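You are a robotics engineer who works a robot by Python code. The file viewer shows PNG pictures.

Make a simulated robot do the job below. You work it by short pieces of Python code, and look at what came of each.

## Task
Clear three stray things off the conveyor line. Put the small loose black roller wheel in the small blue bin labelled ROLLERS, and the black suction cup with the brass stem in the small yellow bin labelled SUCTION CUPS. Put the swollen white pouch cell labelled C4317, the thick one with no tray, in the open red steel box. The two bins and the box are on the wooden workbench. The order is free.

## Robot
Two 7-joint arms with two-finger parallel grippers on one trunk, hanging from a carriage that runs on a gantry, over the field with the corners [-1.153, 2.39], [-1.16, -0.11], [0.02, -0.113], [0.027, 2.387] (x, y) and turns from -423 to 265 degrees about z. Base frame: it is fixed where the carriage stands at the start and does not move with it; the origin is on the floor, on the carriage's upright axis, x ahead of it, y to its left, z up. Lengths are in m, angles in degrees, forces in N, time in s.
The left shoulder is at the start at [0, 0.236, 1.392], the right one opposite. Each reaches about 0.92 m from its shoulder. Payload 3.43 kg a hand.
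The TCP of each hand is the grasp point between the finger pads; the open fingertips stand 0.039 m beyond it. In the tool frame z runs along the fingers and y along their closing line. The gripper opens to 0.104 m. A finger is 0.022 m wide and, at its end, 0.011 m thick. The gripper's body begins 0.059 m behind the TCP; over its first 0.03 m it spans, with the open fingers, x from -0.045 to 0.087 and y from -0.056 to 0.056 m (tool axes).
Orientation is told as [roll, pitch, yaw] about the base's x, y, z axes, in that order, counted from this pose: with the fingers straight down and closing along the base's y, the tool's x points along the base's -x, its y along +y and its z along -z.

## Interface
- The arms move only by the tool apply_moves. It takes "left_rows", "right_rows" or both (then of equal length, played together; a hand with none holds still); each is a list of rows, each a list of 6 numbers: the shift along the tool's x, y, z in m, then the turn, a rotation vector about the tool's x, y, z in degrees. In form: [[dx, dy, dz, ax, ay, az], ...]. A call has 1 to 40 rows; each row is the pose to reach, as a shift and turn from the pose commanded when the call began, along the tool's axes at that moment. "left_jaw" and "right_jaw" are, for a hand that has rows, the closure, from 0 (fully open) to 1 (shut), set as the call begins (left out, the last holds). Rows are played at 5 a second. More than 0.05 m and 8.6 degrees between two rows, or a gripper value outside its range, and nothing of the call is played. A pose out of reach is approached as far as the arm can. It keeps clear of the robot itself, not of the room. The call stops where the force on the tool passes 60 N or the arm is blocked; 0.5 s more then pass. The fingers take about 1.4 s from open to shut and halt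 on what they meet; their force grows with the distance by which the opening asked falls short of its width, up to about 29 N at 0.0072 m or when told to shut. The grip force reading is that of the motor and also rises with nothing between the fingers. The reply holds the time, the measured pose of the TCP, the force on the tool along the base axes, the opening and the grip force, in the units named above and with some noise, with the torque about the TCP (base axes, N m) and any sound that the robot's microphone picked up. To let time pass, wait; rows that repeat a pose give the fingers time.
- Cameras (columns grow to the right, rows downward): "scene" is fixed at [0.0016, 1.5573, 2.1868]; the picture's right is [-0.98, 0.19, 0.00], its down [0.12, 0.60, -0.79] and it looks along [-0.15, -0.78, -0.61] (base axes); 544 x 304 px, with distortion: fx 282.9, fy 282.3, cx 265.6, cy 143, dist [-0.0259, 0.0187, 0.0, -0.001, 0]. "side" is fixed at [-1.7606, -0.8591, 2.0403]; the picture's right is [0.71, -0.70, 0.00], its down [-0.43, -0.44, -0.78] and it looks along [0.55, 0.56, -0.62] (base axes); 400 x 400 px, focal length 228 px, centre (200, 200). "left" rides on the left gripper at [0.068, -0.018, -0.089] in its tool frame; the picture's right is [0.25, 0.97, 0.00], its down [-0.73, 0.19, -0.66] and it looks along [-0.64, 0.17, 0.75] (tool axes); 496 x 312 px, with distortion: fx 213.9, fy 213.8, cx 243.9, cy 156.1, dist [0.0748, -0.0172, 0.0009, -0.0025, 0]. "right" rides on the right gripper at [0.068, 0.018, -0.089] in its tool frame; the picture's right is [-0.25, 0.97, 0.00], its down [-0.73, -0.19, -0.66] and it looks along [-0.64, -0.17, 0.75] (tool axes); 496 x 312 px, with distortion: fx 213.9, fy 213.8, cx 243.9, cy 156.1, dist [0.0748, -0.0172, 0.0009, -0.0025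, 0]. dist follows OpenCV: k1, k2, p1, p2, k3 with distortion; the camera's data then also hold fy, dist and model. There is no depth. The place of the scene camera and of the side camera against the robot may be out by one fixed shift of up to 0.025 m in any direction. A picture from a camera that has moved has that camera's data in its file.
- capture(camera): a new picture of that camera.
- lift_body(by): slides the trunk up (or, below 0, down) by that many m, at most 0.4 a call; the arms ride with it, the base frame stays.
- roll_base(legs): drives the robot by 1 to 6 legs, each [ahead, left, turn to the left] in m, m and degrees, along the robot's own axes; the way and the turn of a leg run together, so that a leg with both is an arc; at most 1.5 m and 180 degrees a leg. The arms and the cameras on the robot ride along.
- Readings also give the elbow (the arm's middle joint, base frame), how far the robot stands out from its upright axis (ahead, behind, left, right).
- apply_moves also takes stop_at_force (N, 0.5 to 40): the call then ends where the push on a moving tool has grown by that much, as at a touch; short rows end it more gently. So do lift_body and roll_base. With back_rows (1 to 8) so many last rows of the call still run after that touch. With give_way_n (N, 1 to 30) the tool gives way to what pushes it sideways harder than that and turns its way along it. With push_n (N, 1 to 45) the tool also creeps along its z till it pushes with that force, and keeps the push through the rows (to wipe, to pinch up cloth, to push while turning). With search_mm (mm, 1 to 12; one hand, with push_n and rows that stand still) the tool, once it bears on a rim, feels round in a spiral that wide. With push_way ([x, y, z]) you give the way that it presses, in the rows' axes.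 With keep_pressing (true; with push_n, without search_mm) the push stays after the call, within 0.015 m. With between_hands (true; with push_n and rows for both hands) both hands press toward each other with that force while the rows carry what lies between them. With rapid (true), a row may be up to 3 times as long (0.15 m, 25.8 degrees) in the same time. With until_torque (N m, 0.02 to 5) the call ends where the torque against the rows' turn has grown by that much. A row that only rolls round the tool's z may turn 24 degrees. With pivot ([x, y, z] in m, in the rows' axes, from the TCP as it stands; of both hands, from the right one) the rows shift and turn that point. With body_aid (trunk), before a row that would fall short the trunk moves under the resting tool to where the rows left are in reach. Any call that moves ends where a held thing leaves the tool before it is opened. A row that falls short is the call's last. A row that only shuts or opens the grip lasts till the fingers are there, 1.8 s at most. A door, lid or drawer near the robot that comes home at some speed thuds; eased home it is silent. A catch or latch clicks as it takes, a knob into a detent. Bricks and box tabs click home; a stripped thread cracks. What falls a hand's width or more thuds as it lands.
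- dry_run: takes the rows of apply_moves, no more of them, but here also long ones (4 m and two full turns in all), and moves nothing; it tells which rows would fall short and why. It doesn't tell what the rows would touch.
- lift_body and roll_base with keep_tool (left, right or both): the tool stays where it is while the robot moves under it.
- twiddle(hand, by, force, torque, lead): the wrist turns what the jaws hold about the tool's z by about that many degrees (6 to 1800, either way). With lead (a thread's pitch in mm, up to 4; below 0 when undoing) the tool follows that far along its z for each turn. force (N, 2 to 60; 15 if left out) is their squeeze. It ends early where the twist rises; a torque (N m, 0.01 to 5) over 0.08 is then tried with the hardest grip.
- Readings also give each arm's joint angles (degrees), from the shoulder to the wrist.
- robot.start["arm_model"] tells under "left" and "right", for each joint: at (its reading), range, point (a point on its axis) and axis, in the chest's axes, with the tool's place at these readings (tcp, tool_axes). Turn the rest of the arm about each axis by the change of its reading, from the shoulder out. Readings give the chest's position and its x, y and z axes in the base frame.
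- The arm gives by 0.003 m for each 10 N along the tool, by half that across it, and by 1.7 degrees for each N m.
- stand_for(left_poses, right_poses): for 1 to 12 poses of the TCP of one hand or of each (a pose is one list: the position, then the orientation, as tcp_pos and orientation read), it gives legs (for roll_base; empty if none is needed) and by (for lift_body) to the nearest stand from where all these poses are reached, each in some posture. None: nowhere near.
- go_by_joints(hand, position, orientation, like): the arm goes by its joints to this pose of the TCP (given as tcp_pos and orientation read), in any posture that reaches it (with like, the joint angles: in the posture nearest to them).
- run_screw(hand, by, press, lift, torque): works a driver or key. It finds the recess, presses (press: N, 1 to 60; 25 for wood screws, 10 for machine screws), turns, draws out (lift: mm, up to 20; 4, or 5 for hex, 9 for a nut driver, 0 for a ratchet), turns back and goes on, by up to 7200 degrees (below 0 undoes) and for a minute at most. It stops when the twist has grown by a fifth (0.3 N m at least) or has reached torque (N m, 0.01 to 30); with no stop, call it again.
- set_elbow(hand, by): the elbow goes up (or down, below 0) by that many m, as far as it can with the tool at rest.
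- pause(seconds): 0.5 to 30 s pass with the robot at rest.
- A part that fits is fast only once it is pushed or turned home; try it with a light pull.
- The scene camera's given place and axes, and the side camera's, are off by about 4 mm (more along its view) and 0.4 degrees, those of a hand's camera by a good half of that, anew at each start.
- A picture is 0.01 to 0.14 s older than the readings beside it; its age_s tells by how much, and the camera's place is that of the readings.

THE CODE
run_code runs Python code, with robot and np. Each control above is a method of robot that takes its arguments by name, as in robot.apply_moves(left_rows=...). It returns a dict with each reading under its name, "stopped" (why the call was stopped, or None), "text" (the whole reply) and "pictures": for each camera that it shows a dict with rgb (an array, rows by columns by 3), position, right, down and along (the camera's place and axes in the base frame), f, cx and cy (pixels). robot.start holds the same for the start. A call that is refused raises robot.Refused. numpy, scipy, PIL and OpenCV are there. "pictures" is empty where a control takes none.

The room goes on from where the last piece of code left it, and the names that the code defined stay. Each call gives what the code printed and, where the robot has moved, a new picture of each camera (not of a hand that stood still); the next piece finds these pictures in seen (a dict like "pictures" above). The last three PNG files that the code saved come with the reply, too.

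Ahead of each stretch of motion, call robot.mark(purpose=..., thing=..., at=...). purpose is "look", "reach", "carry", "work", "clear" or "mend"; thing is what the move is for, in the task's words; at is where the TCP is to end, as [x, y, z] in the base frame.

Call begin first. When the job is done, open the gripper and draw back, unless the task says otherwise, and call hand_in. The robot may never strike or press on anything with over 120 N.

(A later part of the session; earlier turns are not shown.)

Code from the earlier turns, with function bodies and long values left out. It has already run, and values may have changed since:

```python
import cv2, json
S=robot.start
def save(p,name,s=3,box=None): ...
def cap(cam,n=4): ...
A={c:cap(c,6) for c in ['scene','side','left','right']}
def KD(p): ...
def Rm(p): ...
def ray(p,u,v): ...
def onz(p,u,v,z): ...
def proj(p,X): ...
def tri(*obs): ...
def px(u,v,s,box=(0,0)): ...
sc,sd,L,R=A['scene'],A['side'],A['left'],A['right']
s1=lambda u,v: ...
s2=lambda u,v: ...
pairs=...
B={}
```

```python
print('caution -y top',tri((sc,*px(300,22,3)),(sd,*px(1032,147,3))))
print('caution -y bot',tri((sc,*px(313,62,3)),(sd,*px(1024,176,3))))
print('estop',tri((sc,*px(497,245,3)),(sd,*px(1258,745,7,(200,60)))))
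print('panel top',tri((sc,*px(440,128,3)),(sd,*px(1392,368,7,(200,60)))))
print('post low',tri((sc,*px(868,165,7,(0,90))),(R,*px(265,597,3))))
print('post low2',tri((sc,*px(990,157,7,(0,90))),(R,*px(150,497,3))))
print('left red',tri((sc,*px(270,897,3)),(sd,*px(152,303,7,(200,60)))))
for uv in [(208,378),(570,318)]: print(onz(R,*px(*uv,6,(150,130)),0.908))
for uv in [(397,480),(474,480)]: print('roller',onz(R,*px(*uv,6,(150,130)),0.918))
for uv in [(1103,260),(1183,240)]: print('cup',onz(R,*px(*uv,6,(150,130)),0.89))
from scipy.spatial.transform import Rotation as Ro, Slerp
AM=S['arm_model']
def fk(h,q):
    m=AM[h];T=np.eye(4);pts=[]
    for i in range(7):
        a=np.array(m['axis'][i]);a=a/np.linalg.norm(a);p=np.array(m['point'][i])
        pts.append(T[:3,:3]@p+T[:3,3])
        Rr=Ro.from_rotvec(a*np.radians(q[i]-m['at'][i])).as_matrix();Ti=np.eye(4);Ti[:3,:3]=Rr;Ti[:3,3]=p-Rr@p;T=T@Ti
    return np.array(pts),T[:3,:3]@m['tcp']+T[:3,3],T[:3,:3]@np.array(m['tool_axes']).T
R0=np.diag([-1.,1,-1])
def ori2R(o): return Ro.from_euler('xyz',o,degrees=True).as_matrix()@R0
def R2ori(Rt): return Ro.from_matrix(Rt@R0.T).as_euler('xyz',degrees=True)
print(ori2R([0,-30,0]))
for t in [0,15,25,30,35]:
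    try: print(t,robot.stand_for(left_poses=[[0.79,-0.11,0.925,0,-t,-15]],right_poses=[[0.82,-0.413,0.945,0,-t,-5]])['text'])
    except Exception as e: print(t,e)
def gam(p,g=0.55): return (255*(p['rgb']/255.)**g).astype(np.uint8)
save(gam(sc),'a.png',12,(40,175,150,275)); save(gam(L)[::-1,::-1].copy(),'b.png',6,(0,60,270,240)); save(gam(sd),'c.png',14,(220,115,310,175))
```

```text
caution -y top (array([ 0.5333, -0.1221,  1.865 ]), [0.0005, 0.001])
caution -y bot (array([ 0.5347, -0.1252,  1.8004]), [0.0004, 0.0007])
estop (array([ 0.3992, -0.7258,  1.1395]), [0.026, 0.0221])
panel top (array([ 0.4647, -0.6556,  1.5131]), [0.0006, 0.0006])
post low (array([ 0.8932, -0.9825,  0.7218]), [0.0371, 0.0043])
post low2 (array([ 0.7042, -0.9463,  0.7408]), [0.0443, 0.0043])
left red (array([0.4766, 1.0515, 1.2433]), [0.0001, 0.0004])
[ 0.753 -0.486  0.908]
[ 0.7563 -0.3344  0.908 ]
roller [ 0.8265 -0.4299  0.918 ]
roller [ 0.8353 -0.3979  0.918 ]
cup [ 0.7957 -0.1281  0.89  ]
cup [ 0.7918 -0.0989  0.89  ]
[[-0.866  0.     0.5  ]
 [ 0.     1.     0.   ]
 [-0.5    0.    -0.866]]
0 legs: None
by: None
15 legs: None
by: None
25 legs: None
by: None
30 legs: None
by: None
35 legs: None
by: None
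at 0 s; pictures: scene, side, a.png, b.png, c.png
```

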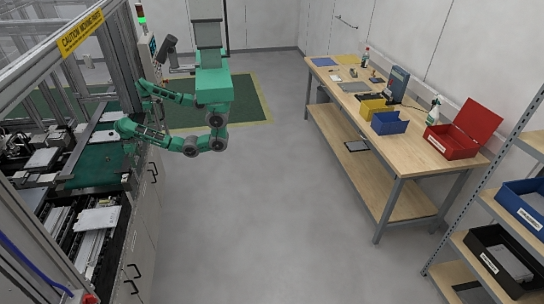

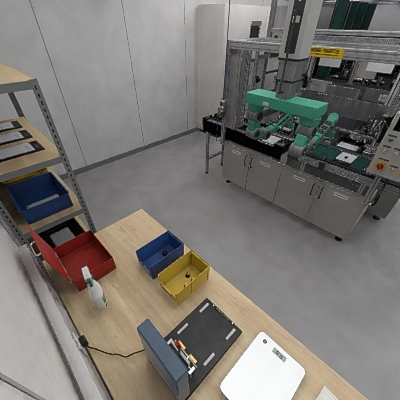

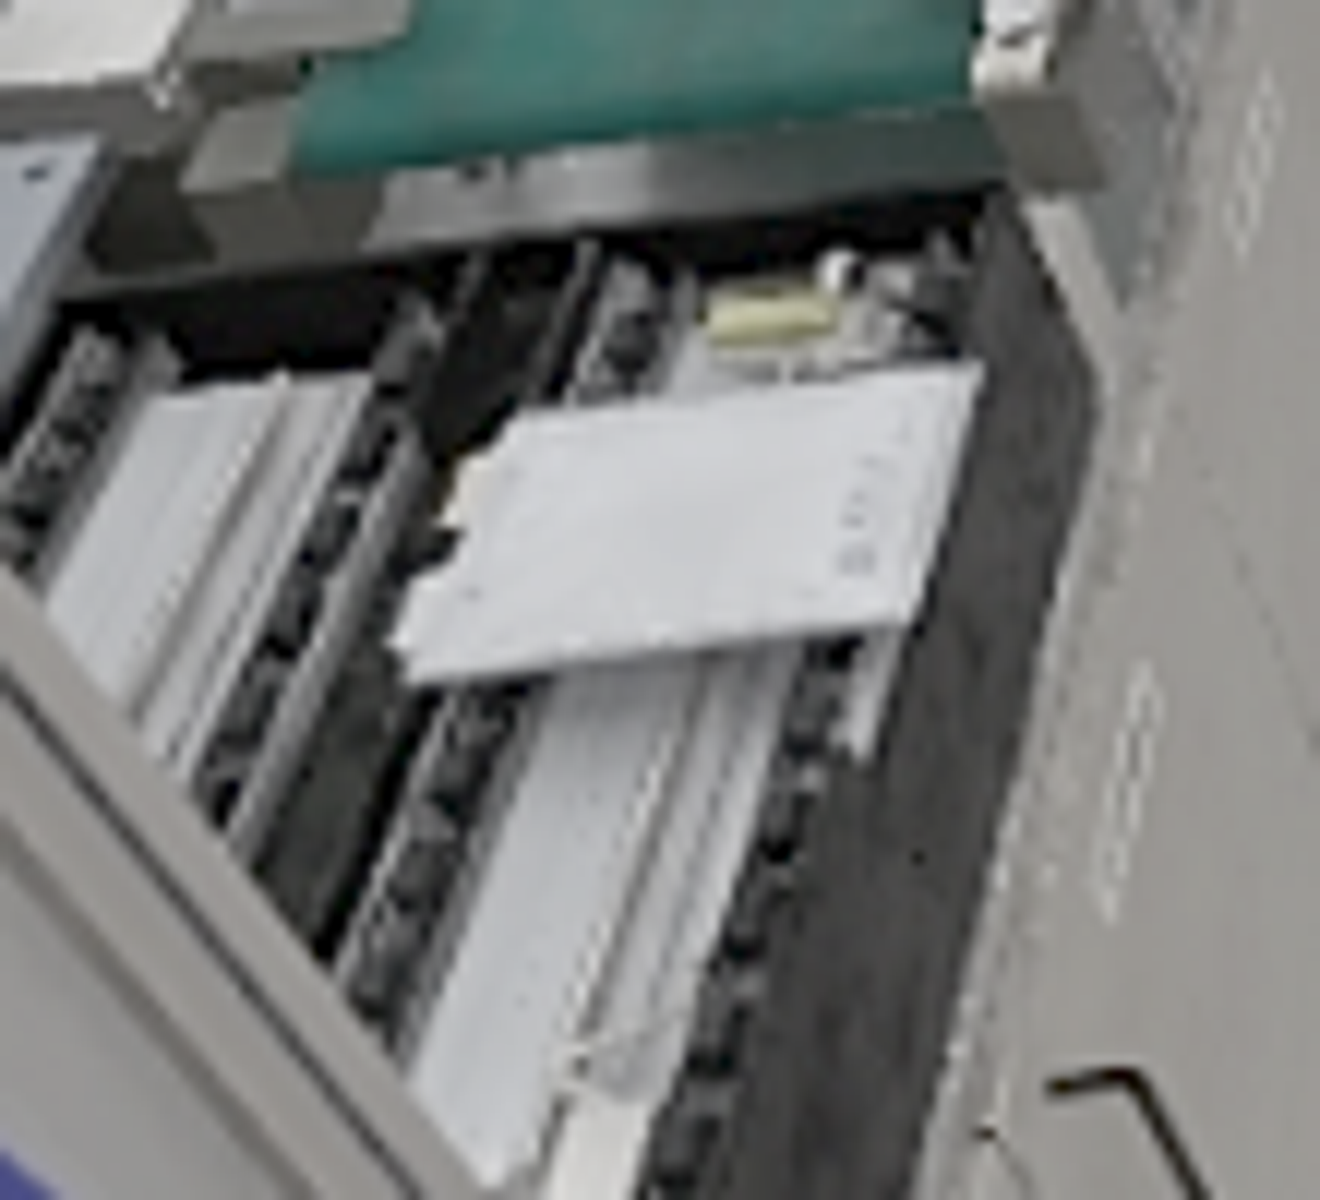

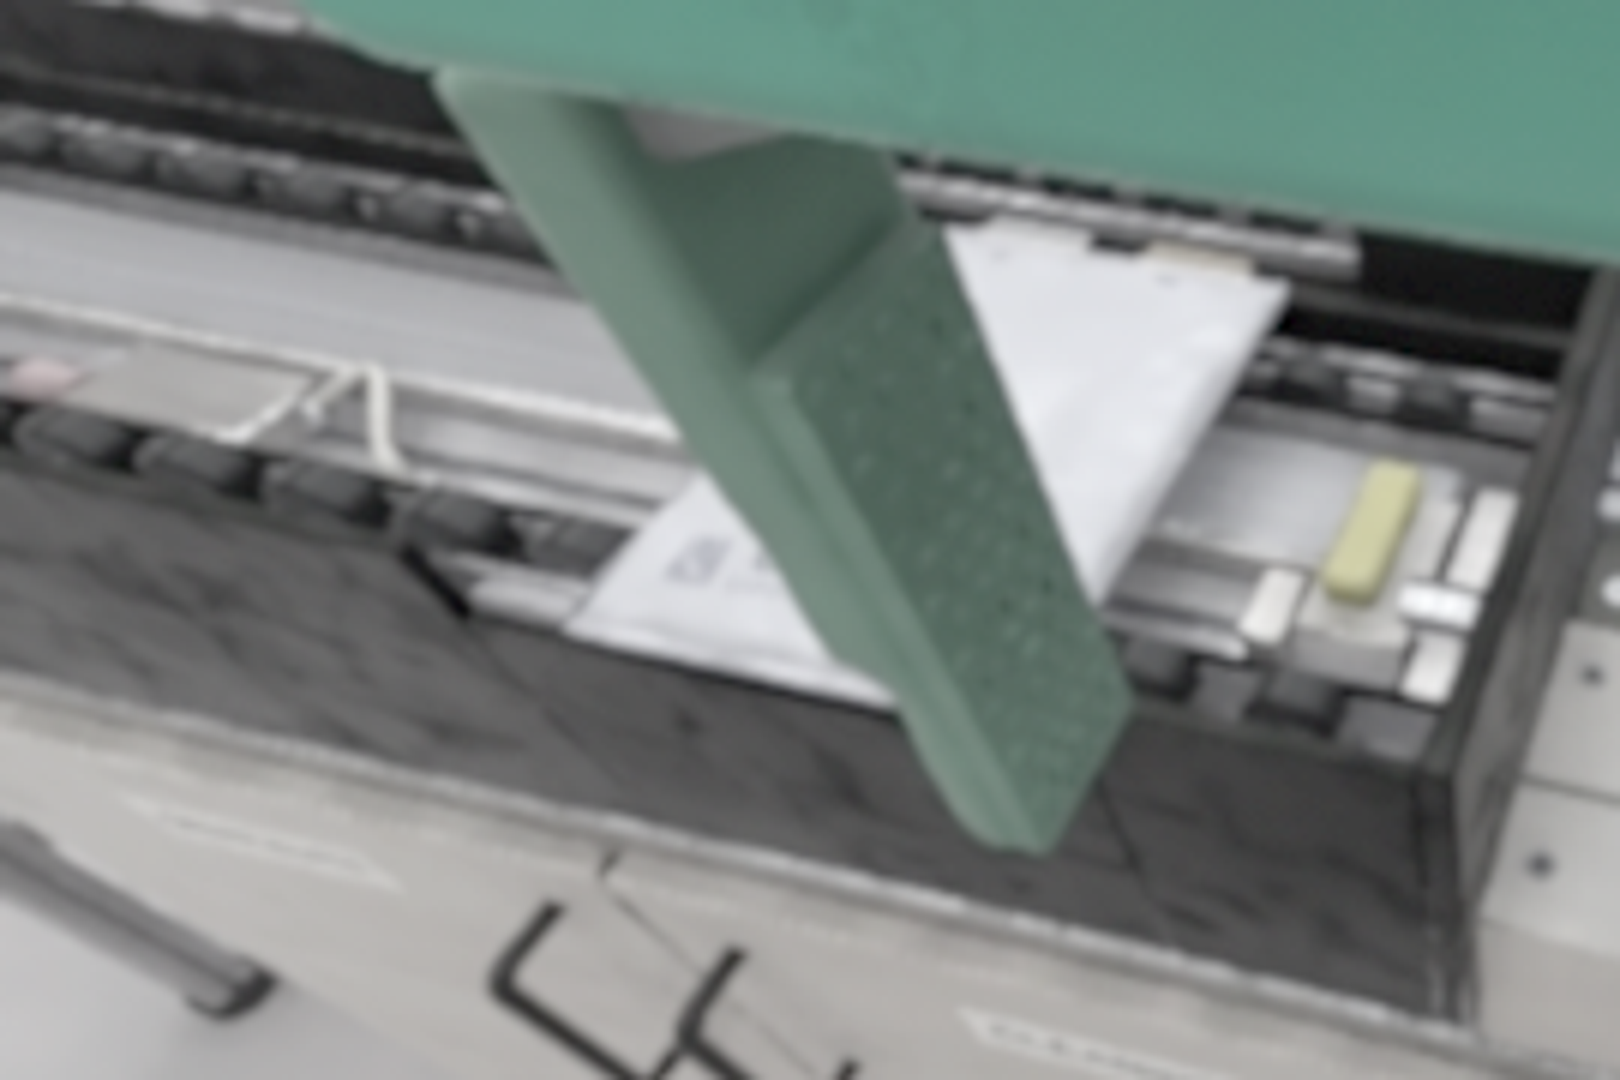

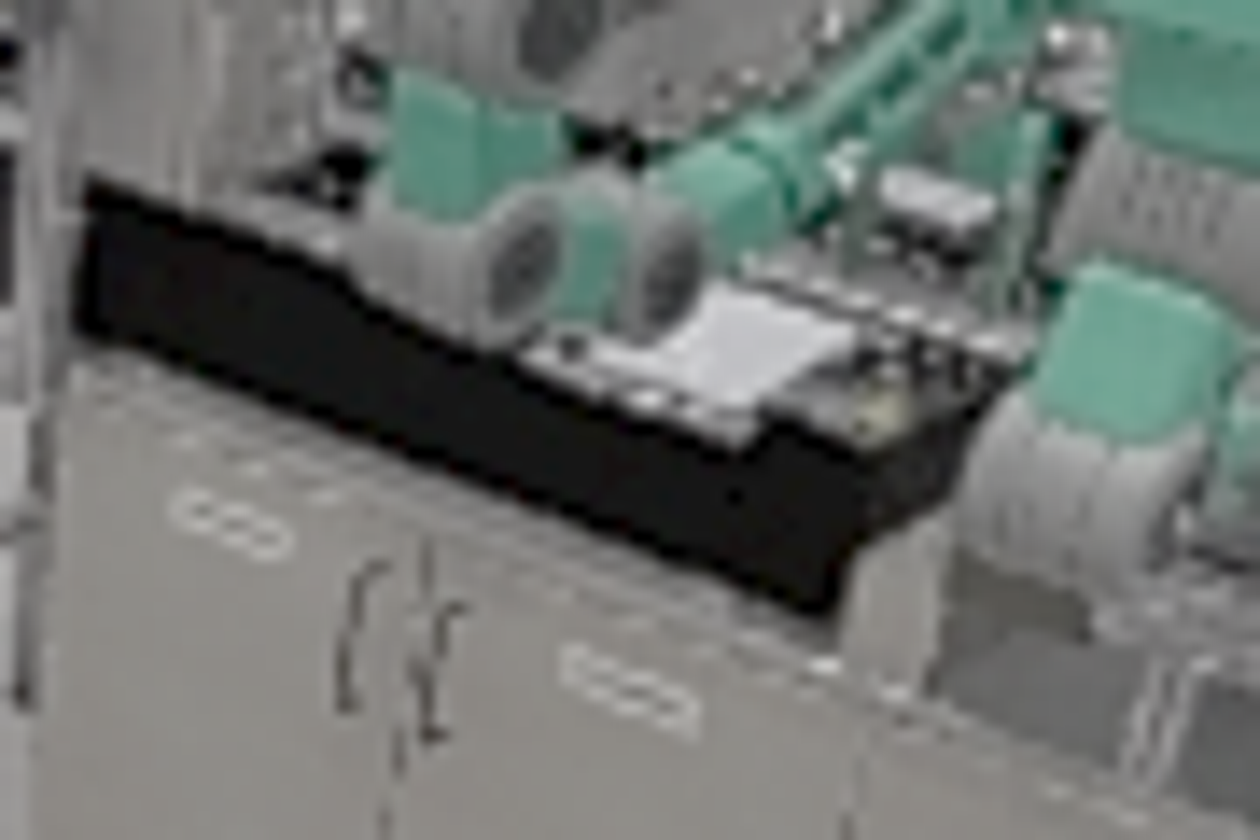

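```python
for t in [0,10,15,20,25,30,35,40,45]:
    a=robot.stand_for(right_poses=[[0.831-0.03*np.sin(np.radians(t)),-0.413,0.945,0,-t,-5]])['text'].replace('\n',' ')
    b=robot.stand_for(left_poses=[[0.80-0.03*np.sin(np.radians(t)),-0.11,0.93,0,-t,-15]])['text'].replace('\n',' ')
    c=robot.stand_for(left_poses=[[0.80-0.03*np.sin(np.radians(t)),-0.11,0.93,0,-t,-15]],right_poses=[[0.831-0.03*np.sin(np.radians(t)),-0.413,0.945,0,-t,-5]])['text'].replace('\n',' ')
    print(t,'R',a,'| L',b,'| both',c)
save(gam(sc,0.7),'a.png',9,(90,0,210,140)); save(gam(R,0.7)[::-1,::-1].copy(),'b.png',3); save(gam(sd,0.7),'c.png',7,(290,30,400,250))
```

```text
0 R legs: [[0.0173, -0.1128, 0.0], [0.0, 0.0, 60.0]] by: -0.2 | L legs: [[0.0176, 0.0009, 0.0], [0.0, 0.0, -90.0]] by: -0.2 | both legs: None by: None
10 R legs: [[0.0173, -0.1128, 0.0], [0.0, 0.0, 60.0]] by: -0.2 | L legs: [[0.0174, -0.0741, 0.0], [0.0, 0.0, -60.0]] by: -0.2 | both legs: None by: None
15 R legs: [[0.0173, -0.1128, 0.0], [0.0, 0.0, 60.0]] by: -0.2 | L legs: [[0.0176, 0.0009, 0.0], [0.0, 0.0, -60.0]] by: -0.2 | both legs: None by: None
20 R legs: [[0.0173, -0.1128, 0.0], [0.0, 0.0, 60.0]] by: -0.2 | L legs: [[0.0176, 0.0009, 0.0], [0.0, 0.0, -60.0]] by: -0.1 | both legs: None by: None
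25 R legs: [[0.0173, -0.1128, 0.0], [0.0, 0.0, 60.0]] by: -0.1 | L legs: [[0.0, 0.0, -60.0]] by: -0.1 | both legs: None by: None
30 R legs: [[0.0174, -0.0741, 0.0], [0.0, 0.0, 60.0]] by: -0.1 | L legs: [[0.0, 0.0, -60.0]] by: -0.1 | both legs: None by: None
35 R legs: [[0.0173, -0.1128, 0.0], [0.0, 0.0, 30.0]] by: -0.2 | L legs: [[0.0173, -0.1128, 0.0], [0.0, 0.0, -30.0]] by: -0.2 | both legs: None by: None
40 R legs: [[0.0174, -0.0741, 0.0], [0.0, 0.0, 30.0]] by: -0.2 | L legs: [[0.0174, -0.0741, 0.0], [0.0, 0.0, -30.0]] by: -0.2 | both legs: [[0.0173, -0.1128, 0.0]] by: -0.3
45 R legs: [[0.0176, 0.0009, 0.0], [0.0, 0.0, 30.0]] by: -0.2 | L legs: [[0.0173, -0.1128, 0.0], [0.0, 0.0, -30.0]] by: -0.1 | both legs: [[0.0173, -0.1128, 0.0]] by: -0.3
at 0 s; pictures: scene, side, a.png, b.png, c.png
```

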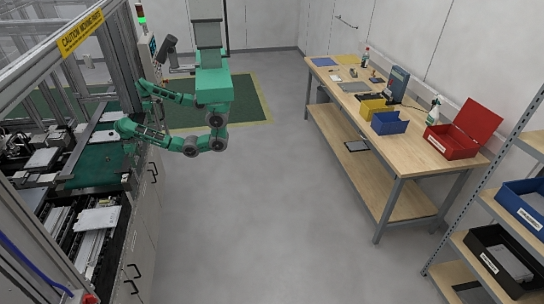

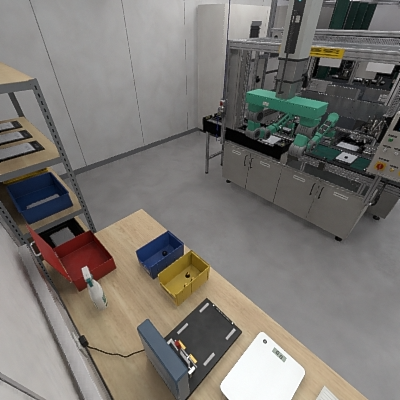

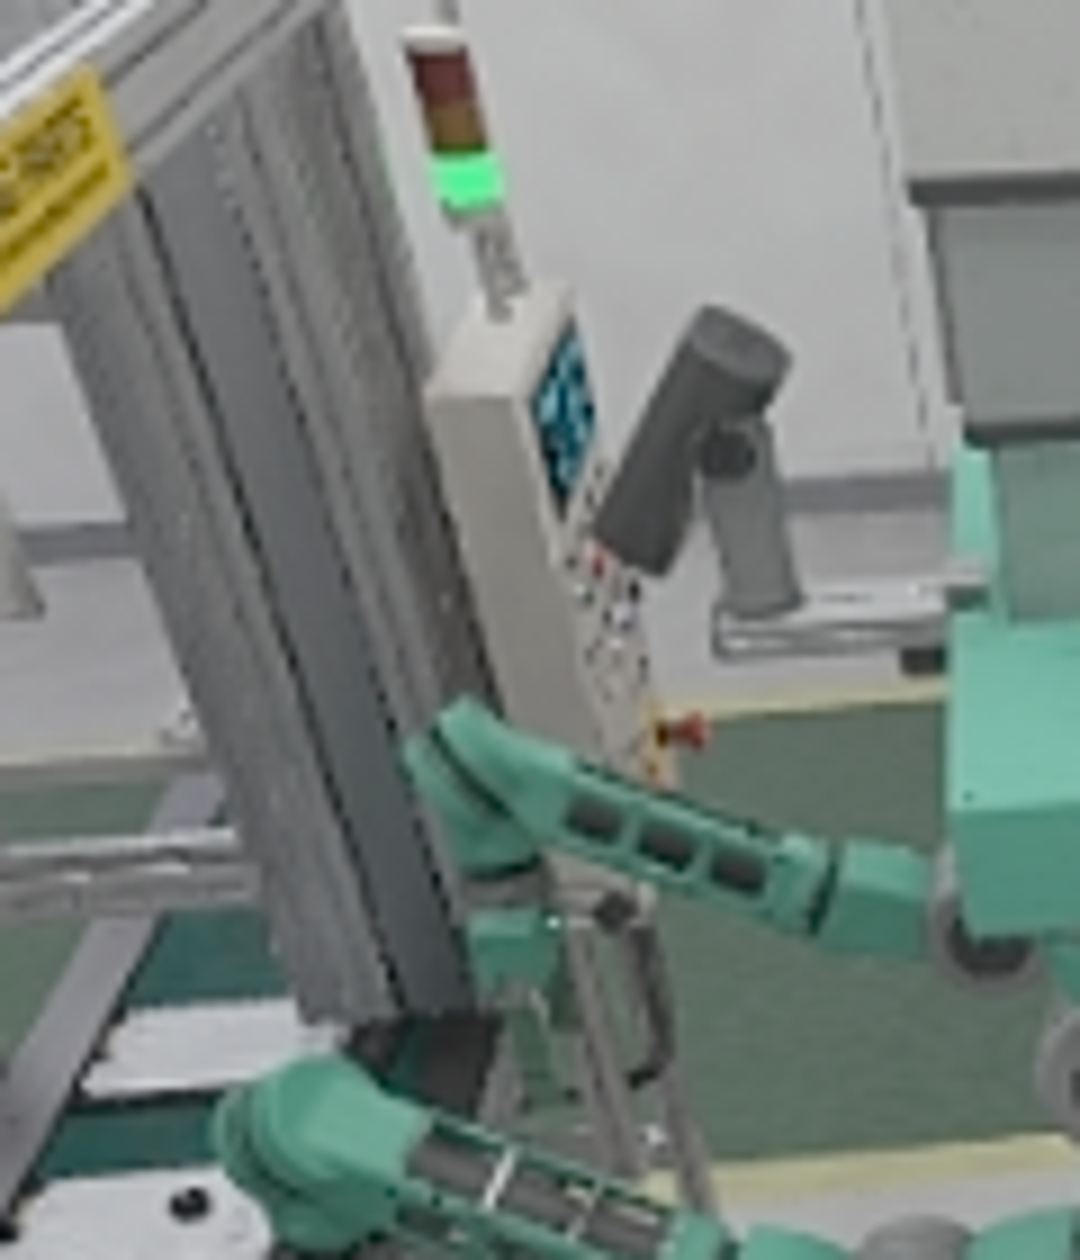

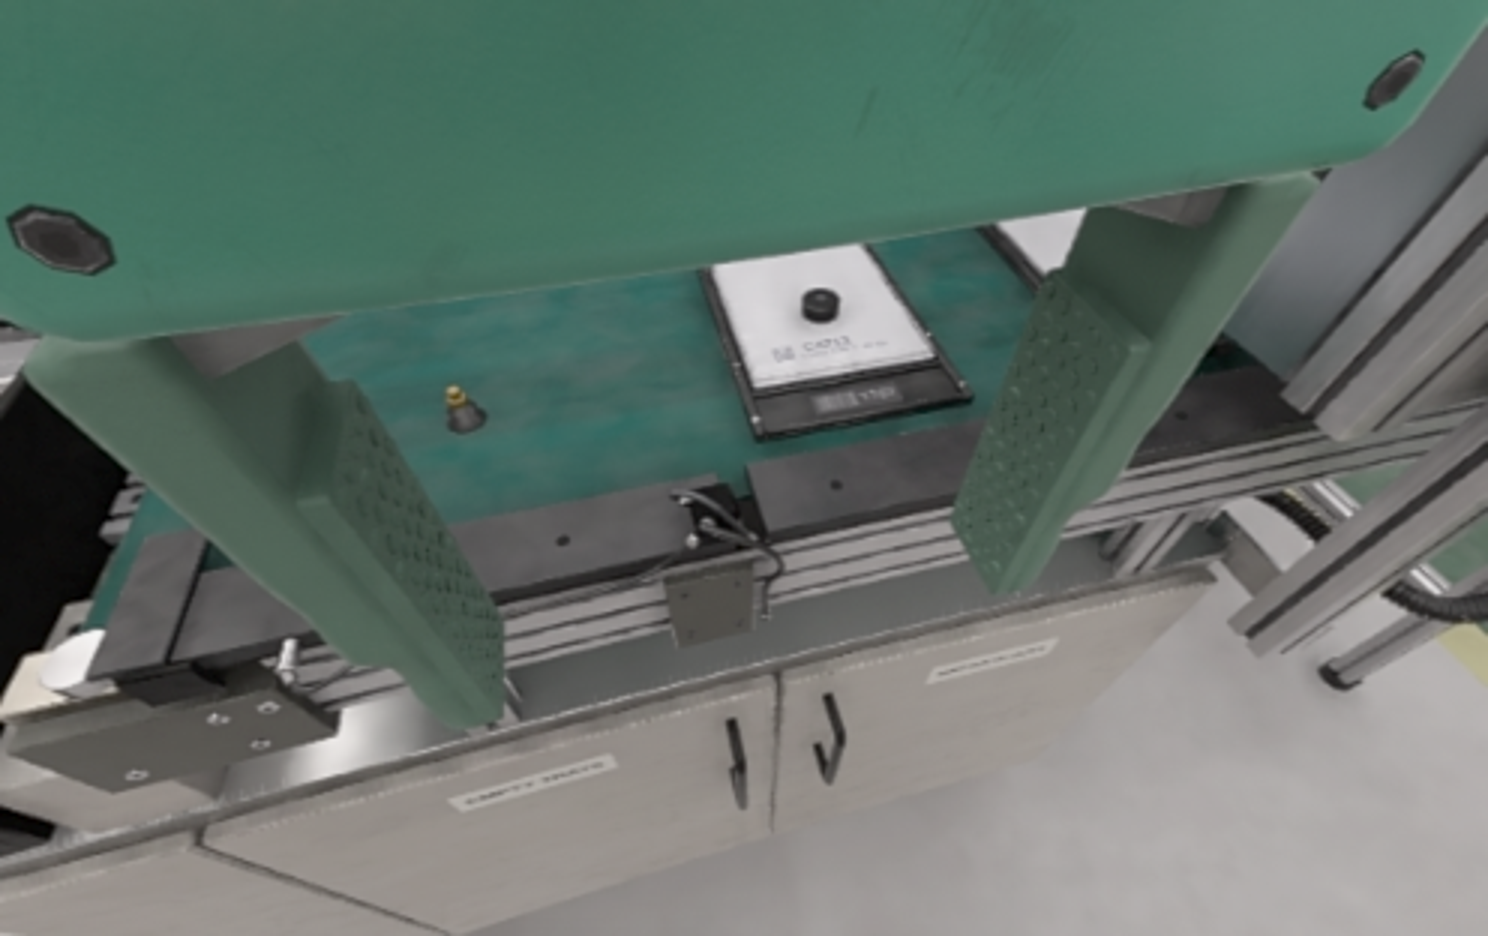

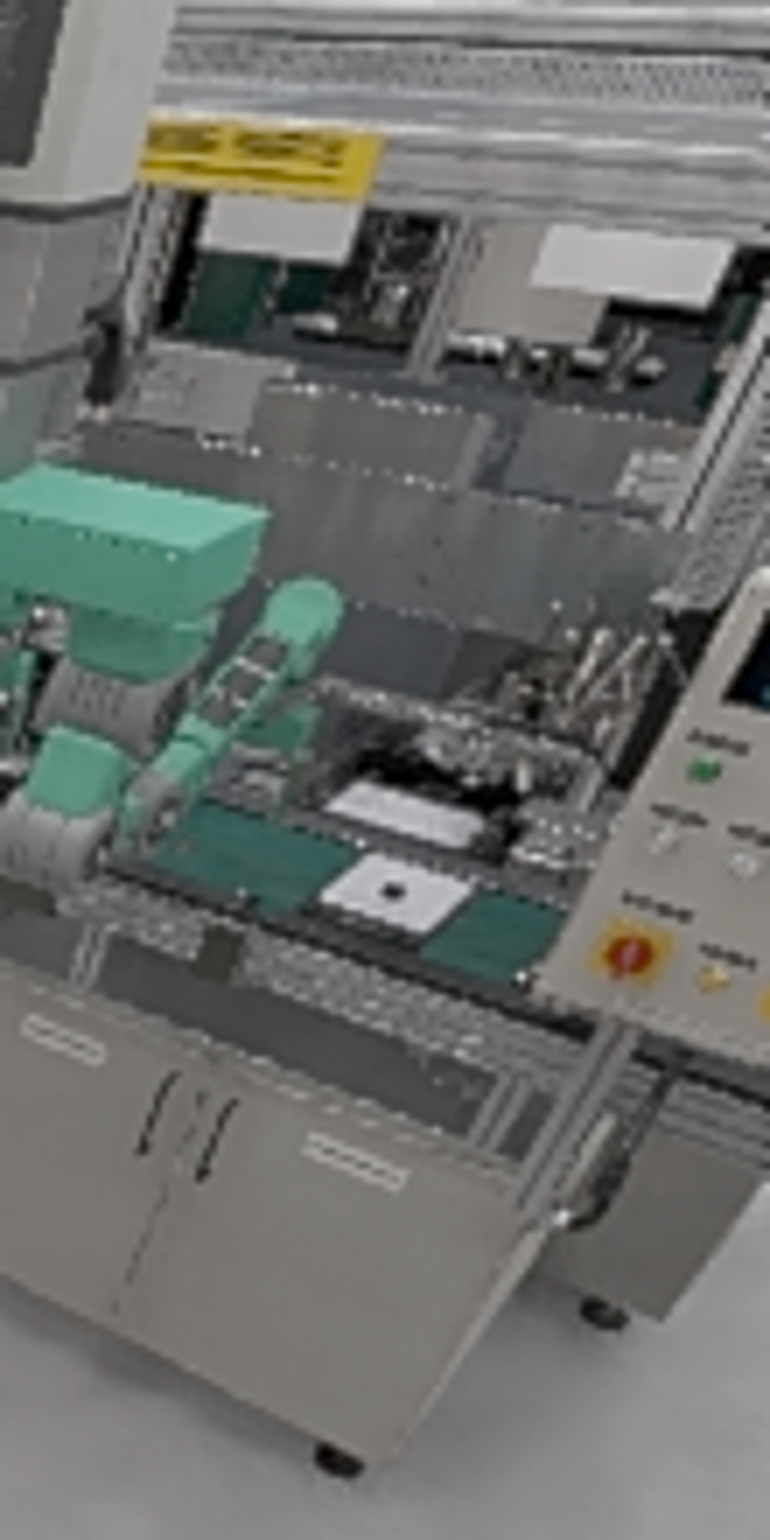

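```python
ST={k:v for k,v in S.items() if k not in('pictures','arm_model','text')}
def upd(r,show=True):
    for k,v in r.items():
        if k not in('pictures','text'): ST[k]=v
    if show: print(r['text'])
    return r
def pose(h): return np.array(ST[h+'_tcp_pos'],float),ori2R(ST[h+'_orientation'])
def Rz(a): return Ro.from_euler('z',a,degrees=True).as_matrix()
def Ry(a): return Ro.from_euler('y',a,degrees=True).as_matrix()
def Rx(a): return Ro.from_euler('x',a,degrees=True).as_matrix()
def TR(az,tilt,roll): return Rz(az)@Ry(-tilt)@R0@Rz(roll)   # lean toward az by tilt, roll about tool z
def torows(h,poses,start=None):
    p0,Rr=start if start is not None else pose(h)
    return [list(map(float,np.r_[Rr.T@(p-p0),Ro.from_matrix(Rr.T@Rt).as_rotvec(degrees=True)])) for p,Rt in poses]
def timed(f,dp=0.04,da=8.0,ramp=3,nmin=2):
    # f(s)-> list of (p,R), one per hand; rows with eased speed
    ss=np.linspace(0,1,201);F=[f(s) for s in ss]
    c=[0]
    for a,b in zip(F[:-1],F[1:]):
        c.append(c[-1]+1e-9+max(max(np.linalg.norm(x[0]-y[0])/dp,np.degrees(Ro.from_matrix(x[1].T@y[1]).magnitude())/da) for x,y in zip(a,b)))
    c=np.array(c);n=nmin
    while True:
        v=np.array([min(1,(i+1)/(ramp+.5),(n-i)/(ramp+.5)) for i in range(n)])
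        if v.sum()>=c[-1]:break
        n+=1
    out=[f(s) for s in np.interp(np.cumsum(v)/v.sum()*c[-1],c,ss)]
    return [list(x) for x in zip(*out)]
def lerp(a,b,s): return np.array(a,float)*(1-s)+np.array(b,float)*s
off=np.array([0.017,-0.11,-0.22])
pl,_=pose('left');pr,_=pose('right')
for t in [30,34,38]:
    gl=np.array([0.80,-0.112,0.897])-0.033*TR(-16,t,180)[:,2]; gr=np.array([0.831,-0.413,0.917])-0.033*TR(-5,t,180)[:,2]
    f=lambda s:[(lerp(pl,gl-off,s),TR(-16*s,t*s,180*s)),(lerp(pr,gr-off,s),TR(-5*s,t*s,-180*s))]
    a,b=timed(f)
    r=robot.dry_run(left_rows=torows('left',a),right_rows=torows('right',b));print(t,len(a),r['text'])
```

```text
30 28 left hand would fall short: row 25 (row 25: the arm is stretched; short by 0.012 m and 293.0 degrees; another posture of the arm reaches the last pose; with body_aid the robot looks for a place from which the rows are in reach)
34 28 left hand would fall short: row 25 (row 25: the arm is stretched; short by 0.01 m and 283.0 degrees; another posture of the arm reaches the last pose; with body_aid the robot looks for a place from which the rows are in reach)
38 28 left hand would fall short: row 25 (row 25: the arm is stretched; short by 0.01 m and 275.0 degrees; another posture of the arm reaches the last pose; with body_aid the robot looks for a place from which the rows are in reach)
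at 0 s; pictures: scene, side
```

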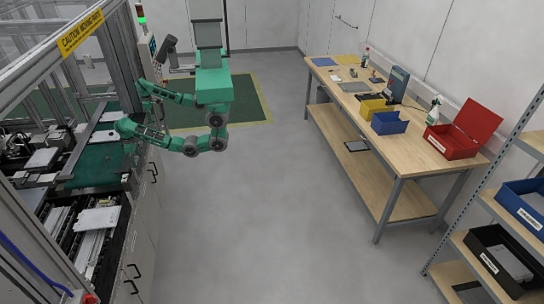

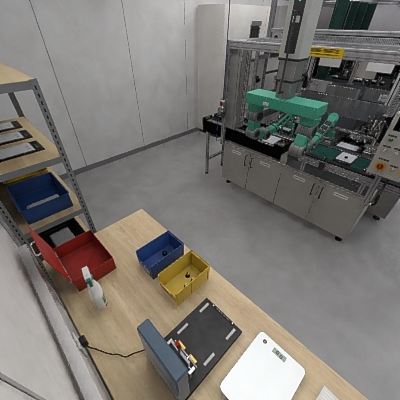

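```python
def torows(h,poses,start=None):
    p0,Rr=start if start is not None else pose(h); out=[];prev=np.zeros(3)
    for p,Rt in poses:
        v=Ro.from_matrix(Rr.T@Rt).as_rotvec(degrees=True);n=np.linalg.norm(v)
        if n>1:
            w=v*(n-360)/n
            if np.linalg.norm(w-prev)<np.linalg.norm(v-prev): v=w
        prev=v; out.append(list(map(float,np.r_[Rr.T@(p-p0),v])))
    return out
for t in [26,30,34,38]:
    gl=np.array([0.80,-0.112,0.897])-0.033*TR(-16,t,180)[:,2]; gr=np.array([0.831,-0.413,0.917])-0.033*TR(-5,t,180)[:,2]
    f=lambda s:[(lerp(pl,gl-off,s),TR(-16*s,t*s,180*s)),(lerp(pr,gr-off,s),TR(-5*s,t*s,-180*s))]
    a,b=timed(f)
    r=robot.dry_run(left_rows=torows('left',a));print(t,len(a),r['text'])
    r=robot.dry_run(right_rows=torows('right',b));print(t,len(a),r['text'])
```

```text
26 28 left hand would fall short: row 27, 28 (row 27: the arm is stretched; short by 0.006 m and 2.0 degrees; no clear posture reaches the last pose from here; it does with the tool turned by [-8.0, -29.0, 0.0] degrees about the base axes; with body_aid the robot looks for a place from which the rows are in reach)
26 28 every row is in reach
30 28 every row is in reach
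30 28 every row is in reach
34 28 every row is in reach
34 28 every row is in reach
38 28 every row is in reach
38 28 every row is in reach
at 0 s; pictures: scene, side
```

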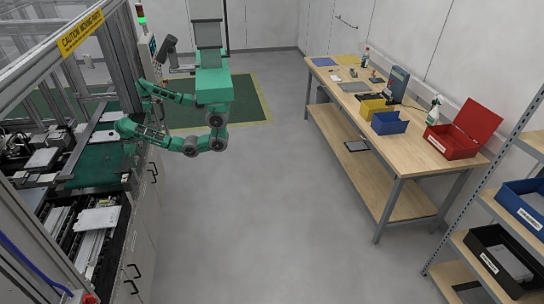

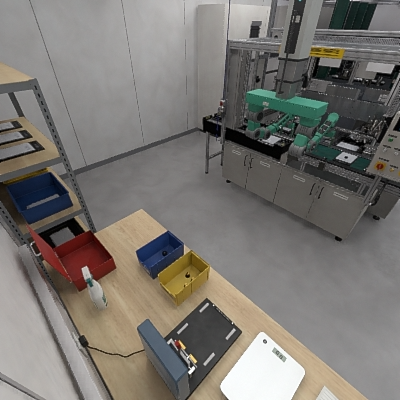

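```python
def onax(p,u,v,i,val):
    o,d=ray(p,u,v); return o+d*(val-o[i])/d[i]
for y in [-0.5,-0.6,-0.7,-0.8]:
    print(y,'scene',onax(sc,*px(302,1020,9,(90,0)),1,y),onax(sc,*px(400,1015,9,(90,0)),1,y),onax(sc,*px(475,1010,9,(90,0)),1,y),'right',onax(R,*px(205,545,3),1,y),onax(R,*px(150,497,3),1,y),onax(R,*px(265,597,3),1,y))
print(onax(sc,*px(320,10,9,(90,0)),0,0.55), onax(sd,*px(650,600,7,(290,30)),1,-0.66))
print('cabinet end',onax(R,*px(275,355,3),0,0.56),onax(sd,*px(545,1220,7,(290,30)),0,0.56))
```

```text
-0.5 scene [ 0.735 -0.5    1.034] [ 0.6551 -0.5     1.0297] [ 0.593  -0.5     1.0275] right [ 0.5313 -0.5     1.061 ] [ 0.5043 -0.5     1.0599] [ 0.5655 -0.5     1.062 ]
-0.6 scene [ 0.7707 -0.6     0.978 ] [ 0.6869 -0.6     0.9735] [ 0.6217 -0.6     0.9712] right [ 0.5859 -0.6     0.9891] [ 0.5484 -0.6     0.9877] [ 0.6333 -0.6     0.9905]
-0.7 scene [ 0.8063 -0.7     0.922 ] [ 0.7186 -0.7     0.9172] [ 0.6505 -0.7     0.9148] right [ 0.6405 -0.7     0.9172] [ 0.5926 -0.7     0.9154] [ 0.701  -0.7     0.9191]
-0.8 scene [ 0.842  -0.8     0.8659] [ 0.7504 -0.8     0.861 ] [ 0.6792 -0.8     0.8585] right [ 0.6951 -0.8     0.8454] [ 0.6368 -0.8     0.8431] [ 0.7688 -0.8     0.8476]
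[ 0.55   -0.7299  1.7826] [-0.2178 -0.66    1.6453]
cabinet end [ 0.56   -0.6462  0.8056] [ 0.56   -0.773   0.6629]
at 0 s; pictures: none, as the robot has not moved
```

```python
TL=TR(-16,34,180);TRr=TR(-5,34,180)
gl=np.array([0.80,-0.112,0.897])-0.033*TL[:,2]; gr=np.array([0.831,-0.413,0.917])-0.033*TRr[:,2]
robot.mark(purpose='reach',thing='black roller wheel and black suction cup',at=gr.tolist())
upd(robot.roll_base(legs=[[0.017,-0.108,0]]),False);print(ST['stopped'],ST['robot x, y, heading'])
pl,_=pose('left');pr,_=pose('right')
up=np.array([0,0,0.22])
el=gl-0.085*TL[:,2]+up; er=gr-0.085*TRr[:,2]+up
f=lambda s:[(lerp(pl,el,s),TR(-16*s,34*s,180*s)),(lerp(pr,er,s),TR(-5*s,34*s,-180*s))]
a,b=timed(f,da=8.2,ramp=2)
lr,rr=torows('left',a),torows('right',b)
t=robot.dry_run(left_rows=lr,right_rows=rr)['text'];print(t)
if t.startswith('every'):
    r=upd(robot.apply_moves(left_rows=lr,right_rows=rr,left_jaw=0.35,right_jaw=0.35))
```

```text
None [0.0193, -0.1054, -0.3]
every row is in reach
clock: 7.2
left_tcp_pos: [0.7362, -0.0962, 1.2125]
left_orientation: [0.0, 33.9, 163.7]
left_contact_force: [0.2, -0.6, -0.1]
left_moment: [0.0, -0.02, 0.01]
left_gripper_width: 0.068
left_grasp_force: 0.1
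left_joint angles: [-17.6, 40.9, 38.5, 33.5, 150.7, 94.6, -27.1]
left_elbow: [0.2783, 0.0479, 1.2805]
right_tcp_pos: [0.7634, -0.4078, 1.2361]
right_orientation: [0.1, 34.2, 175.1]
right_contact_force: [0.2, 0.3, 0.0]
right_moment: [0.0, 0.03, -0.02]
right_gripper_width: 0.068
right_grasp_force: 0.0
right_joint angles: [5.0, 40.1, 50.4, 21.3, 152.2, 92.7, -27.7]
right_elbow: [0.2802, -0.3655, 1.3079]
left joints allow a turn about the tool's z of: [150.0, -200.0]
right joints allow a turn about the tool's z of: [200.0, -140.0]
trunk travel left (down, up): [-0.405, 0.235]
robot x, y, heading: [0.0193, -0.1058, -0.3]
stands out: [0.778, 0.096, 0.325, 0.356]
chest position: [0.0184, -0.1062, 1.393]
chest axes: [[1.0, -0.0001, 0.0001], [0.0001, 1.0, 0.0], [-0.0001, 0.0, 1.0]]
at 7 s; pictures: scene, right, left, side
```

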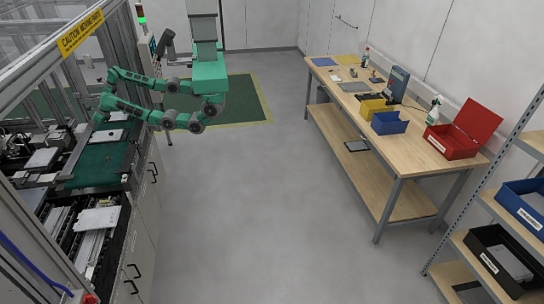

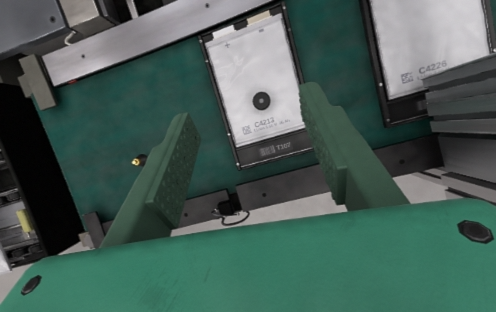

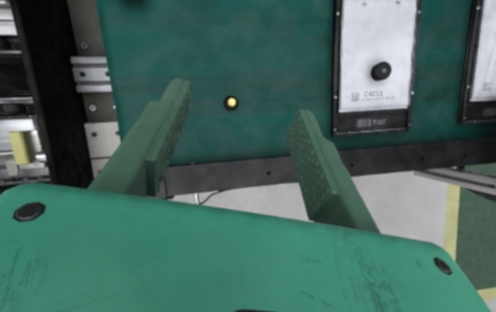

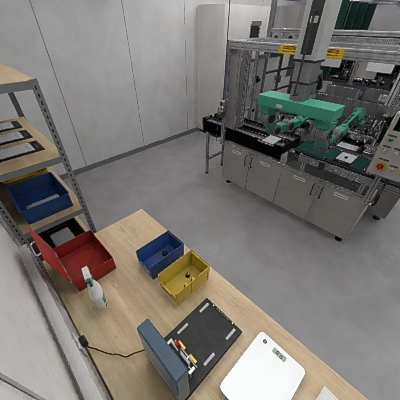

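```python
A1={c:cap(c,4) for c in ['scene','side','left','right']}
save(A1['right'],'a.png',8,(120,70,290,180));save(A1['left'],'b.png',8,(210,40,400,130))
```

```text
at 7 s; pictures: a.png, b.png
```

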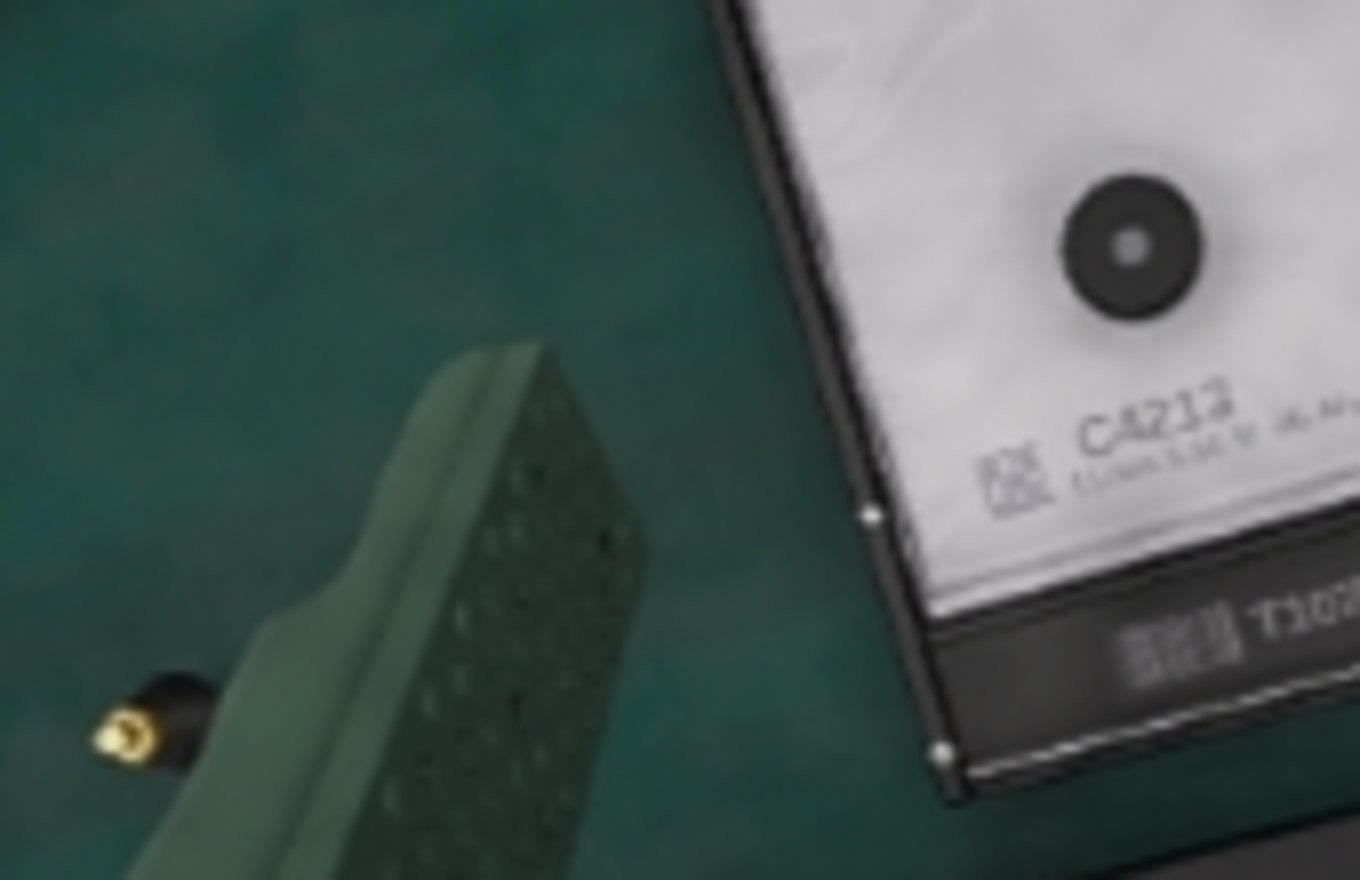

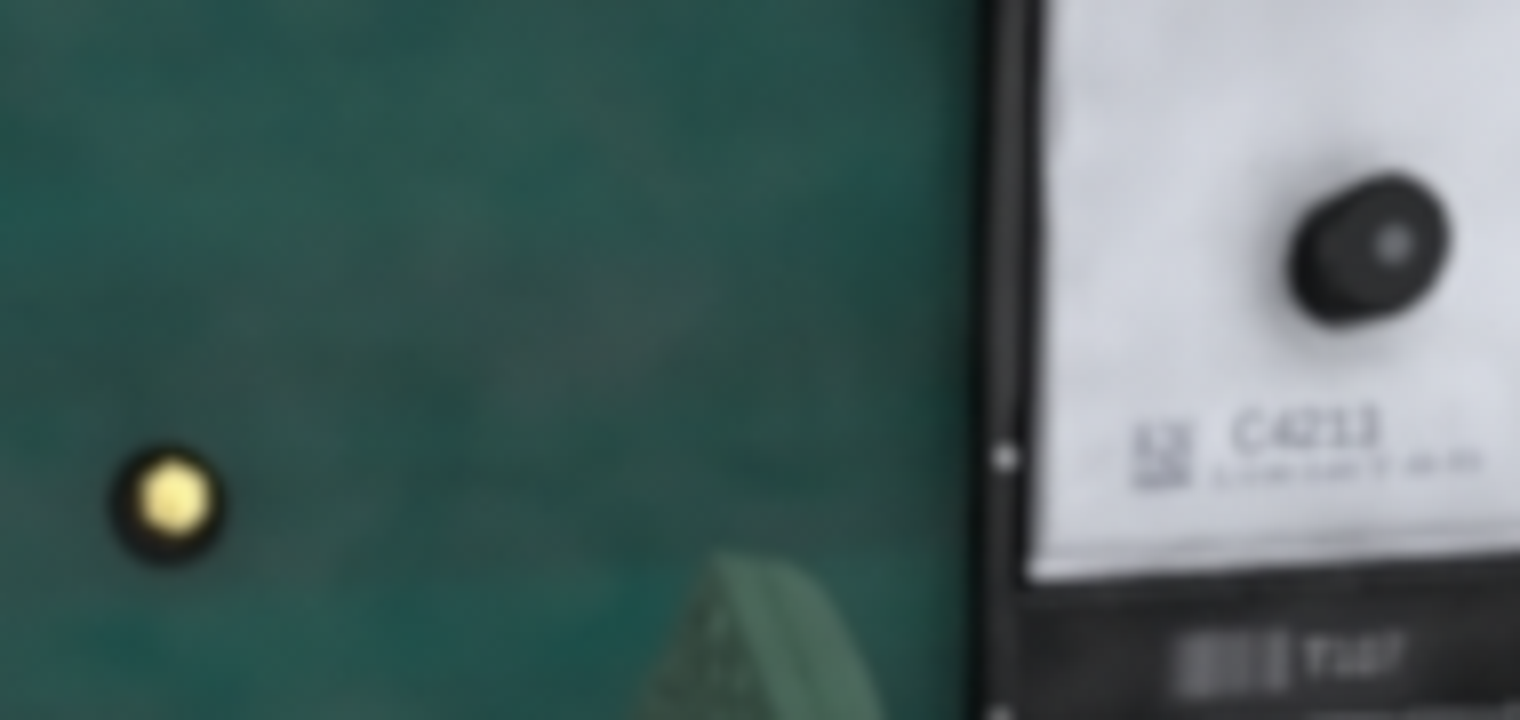

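```python
r1=lambda u,v:(A1['right'],*px(u,v,8,(120,70)));l1=lambda u,v:(A1['left'],*px(u,v,8,(210,40)));r0=lambda u,v:(R,*px(u,v,6,(150,130)))
for n,o in {'roller top':[r1(1130,246),l1(1392,243),r0(434,490)],'roller mid':[r1(1132,247),l1(1368,249),r0(435,480)],'cell corner':[r1(932,618),l1(1030,580),r0(570,318)],'qr':[r1(1015,480),l1(1162,456),r0(508,383)],
 'cup top':[r1(108,738),l1(177,495),r0(1169,311)],'cup base':[r1(178,722),l1(168,505),r0(1143,250)],'pin':[r1(870,516),l1(1005,457),r0(603,362)]}.items():
    print(n,tri(*o),tri(o[0],o[1]),tri(o[0],o[2]))
print(np.linalg.norm(onz(*r1(1062,247),0.925)-onz(*r1(1203,247),0.925)),np.linalg.norm(onz(*l1(108,505),0.89)-onz(*l1(228,505),0.89)))
```

```text
roller top (array([ 0.8268, -0.4138,  0.9254]), [0.0022, 0.0027, 0.0012]) (array([ 0.8268, -0.4144,  0.9245]), [0.0019, 0.0029]) (array([ 0.825 , -0.4138,  0.9266]), [0.001, 0.0018])
roller mid (array([ 0.8274, -0.4139,  0.9192]), [0.0024, 0.0026, 0.0014]) (array([ 0.8274, -0.4146,  0.9169]), [0.0019, 0.0028]) (array([ 0.8254, -0.414 ,  0.9214]), [0.0011, 0.0019])
cell corner (array([ 0.7555, -0.3362,  0.9069]), [0.0033, 0.0023, 0.0022]) (array([ 0.755 , -0.3373,  0.9039]), [0.0023, 0.0027]) (array([ 0.7537, -0.3365,  0.909 ]), [0.0021, 0.0028])
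qr (array([ 0.7831, -0.3687,  0.9107]), [0.0029, 0.0027, 0.0016]) (array([ 0.7828, -0.3695,  0.9078]), [0.0022, 0.0029]) (array([ 0.781 , -0.369 ,  0.9131]), [0.0014, 0.0021])
cup top (array([ 0.7877, -0.1179,  0.9257]), [0.0026, 0.0013, 0.0016]) (array([ 0.7878, -0.1184,  0.9245]), [0.0023, 0.0013]) (array([ 0.7858, -0.1183,  0.9266]), [0.0016, 0.0017])
cup base (array([ 0.7879, -0.1177,  0.8953]), [0.0029, 0.0022, 0.0024]) (array([ 0.7881, -0.1188,  0.8954]), [0.0029, 0.0018]) (array([ 0.7857, -0.1172,  0.8957]), [0.0019, 0.0019])
pin (array([ 0.7856, -0.3292,  0.9067]), [0.003, 0.0027, 0.0012]) (array([ 0.7854, -0.3297,  0.9049]), [0.0025, 0.0029]) (array([ 0.7833, -0.3295,  0.9088]), [0.0014, 0.0019])
0.0336173344275234 0.029570252435643585
at 7 s; pictures: none, as the robot has not moved
```

```python
r=upd(robot.lift_body(by=-0.22))
A2={c:cap(c,4) for c in ['scene','side','left','right']}
save(A2['right'],'a.png',5,(130,0,400,200));save(A2['left'],'b.png',5,(110,0,380,200))
```

```text
clock: 8.9
left_tcp_pos: [0.7358, -0.0957, 1.1986]
left_orientation: [0.1, 34.0, 163.9]
left_contact_force: [-1.0, -0.5, -0.7]
left_moment: [-0.02, -0.01, -0.07]
left_gripper_width: 0.068
left_grasp_force: 0.1
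left_joint angles: [-17.6, 39.9, 37.9, 34.1, 151.4, 93.1, -26.4]
left_elbow: [0.2754, 0.0488, 1.2726]
right_tcp_pos: [0.7649, -0.4085, 1.2218]
right_orientation: [-0.2, 34.2, 174.8]
right_contact_force: [0.8, 0.3, 0.7]
right_moment: [0.0, -0.03, 0.0]
right_gripper_width: 0.068
right_grasp_force: 0.0
right_joint angles: [5.0, 38.8, 49.9, 22.1, 152.8, 91.4, -26.9]
right_elbow: [0.2818, -0.3661, 1.3017]
right hand out of reach, approached as far as the arm can: row 1
trunk travel left (down, up): [-0.407, 0.233]
robot x, y, heading: [0.0193, -0.1058, -0.3]
stands out: [0.778, 0.096, 0.325, 0.356]
chest position: [0.0183, -0.1062, 1.393]
chest axes: [[1.0, -0.0001, 0.0], [0.0001, 1.0, 0.0], [0.0, 0.0, 1.0]]
at 9 s; pictures: scene, right, left, side, a.png, b.png
```

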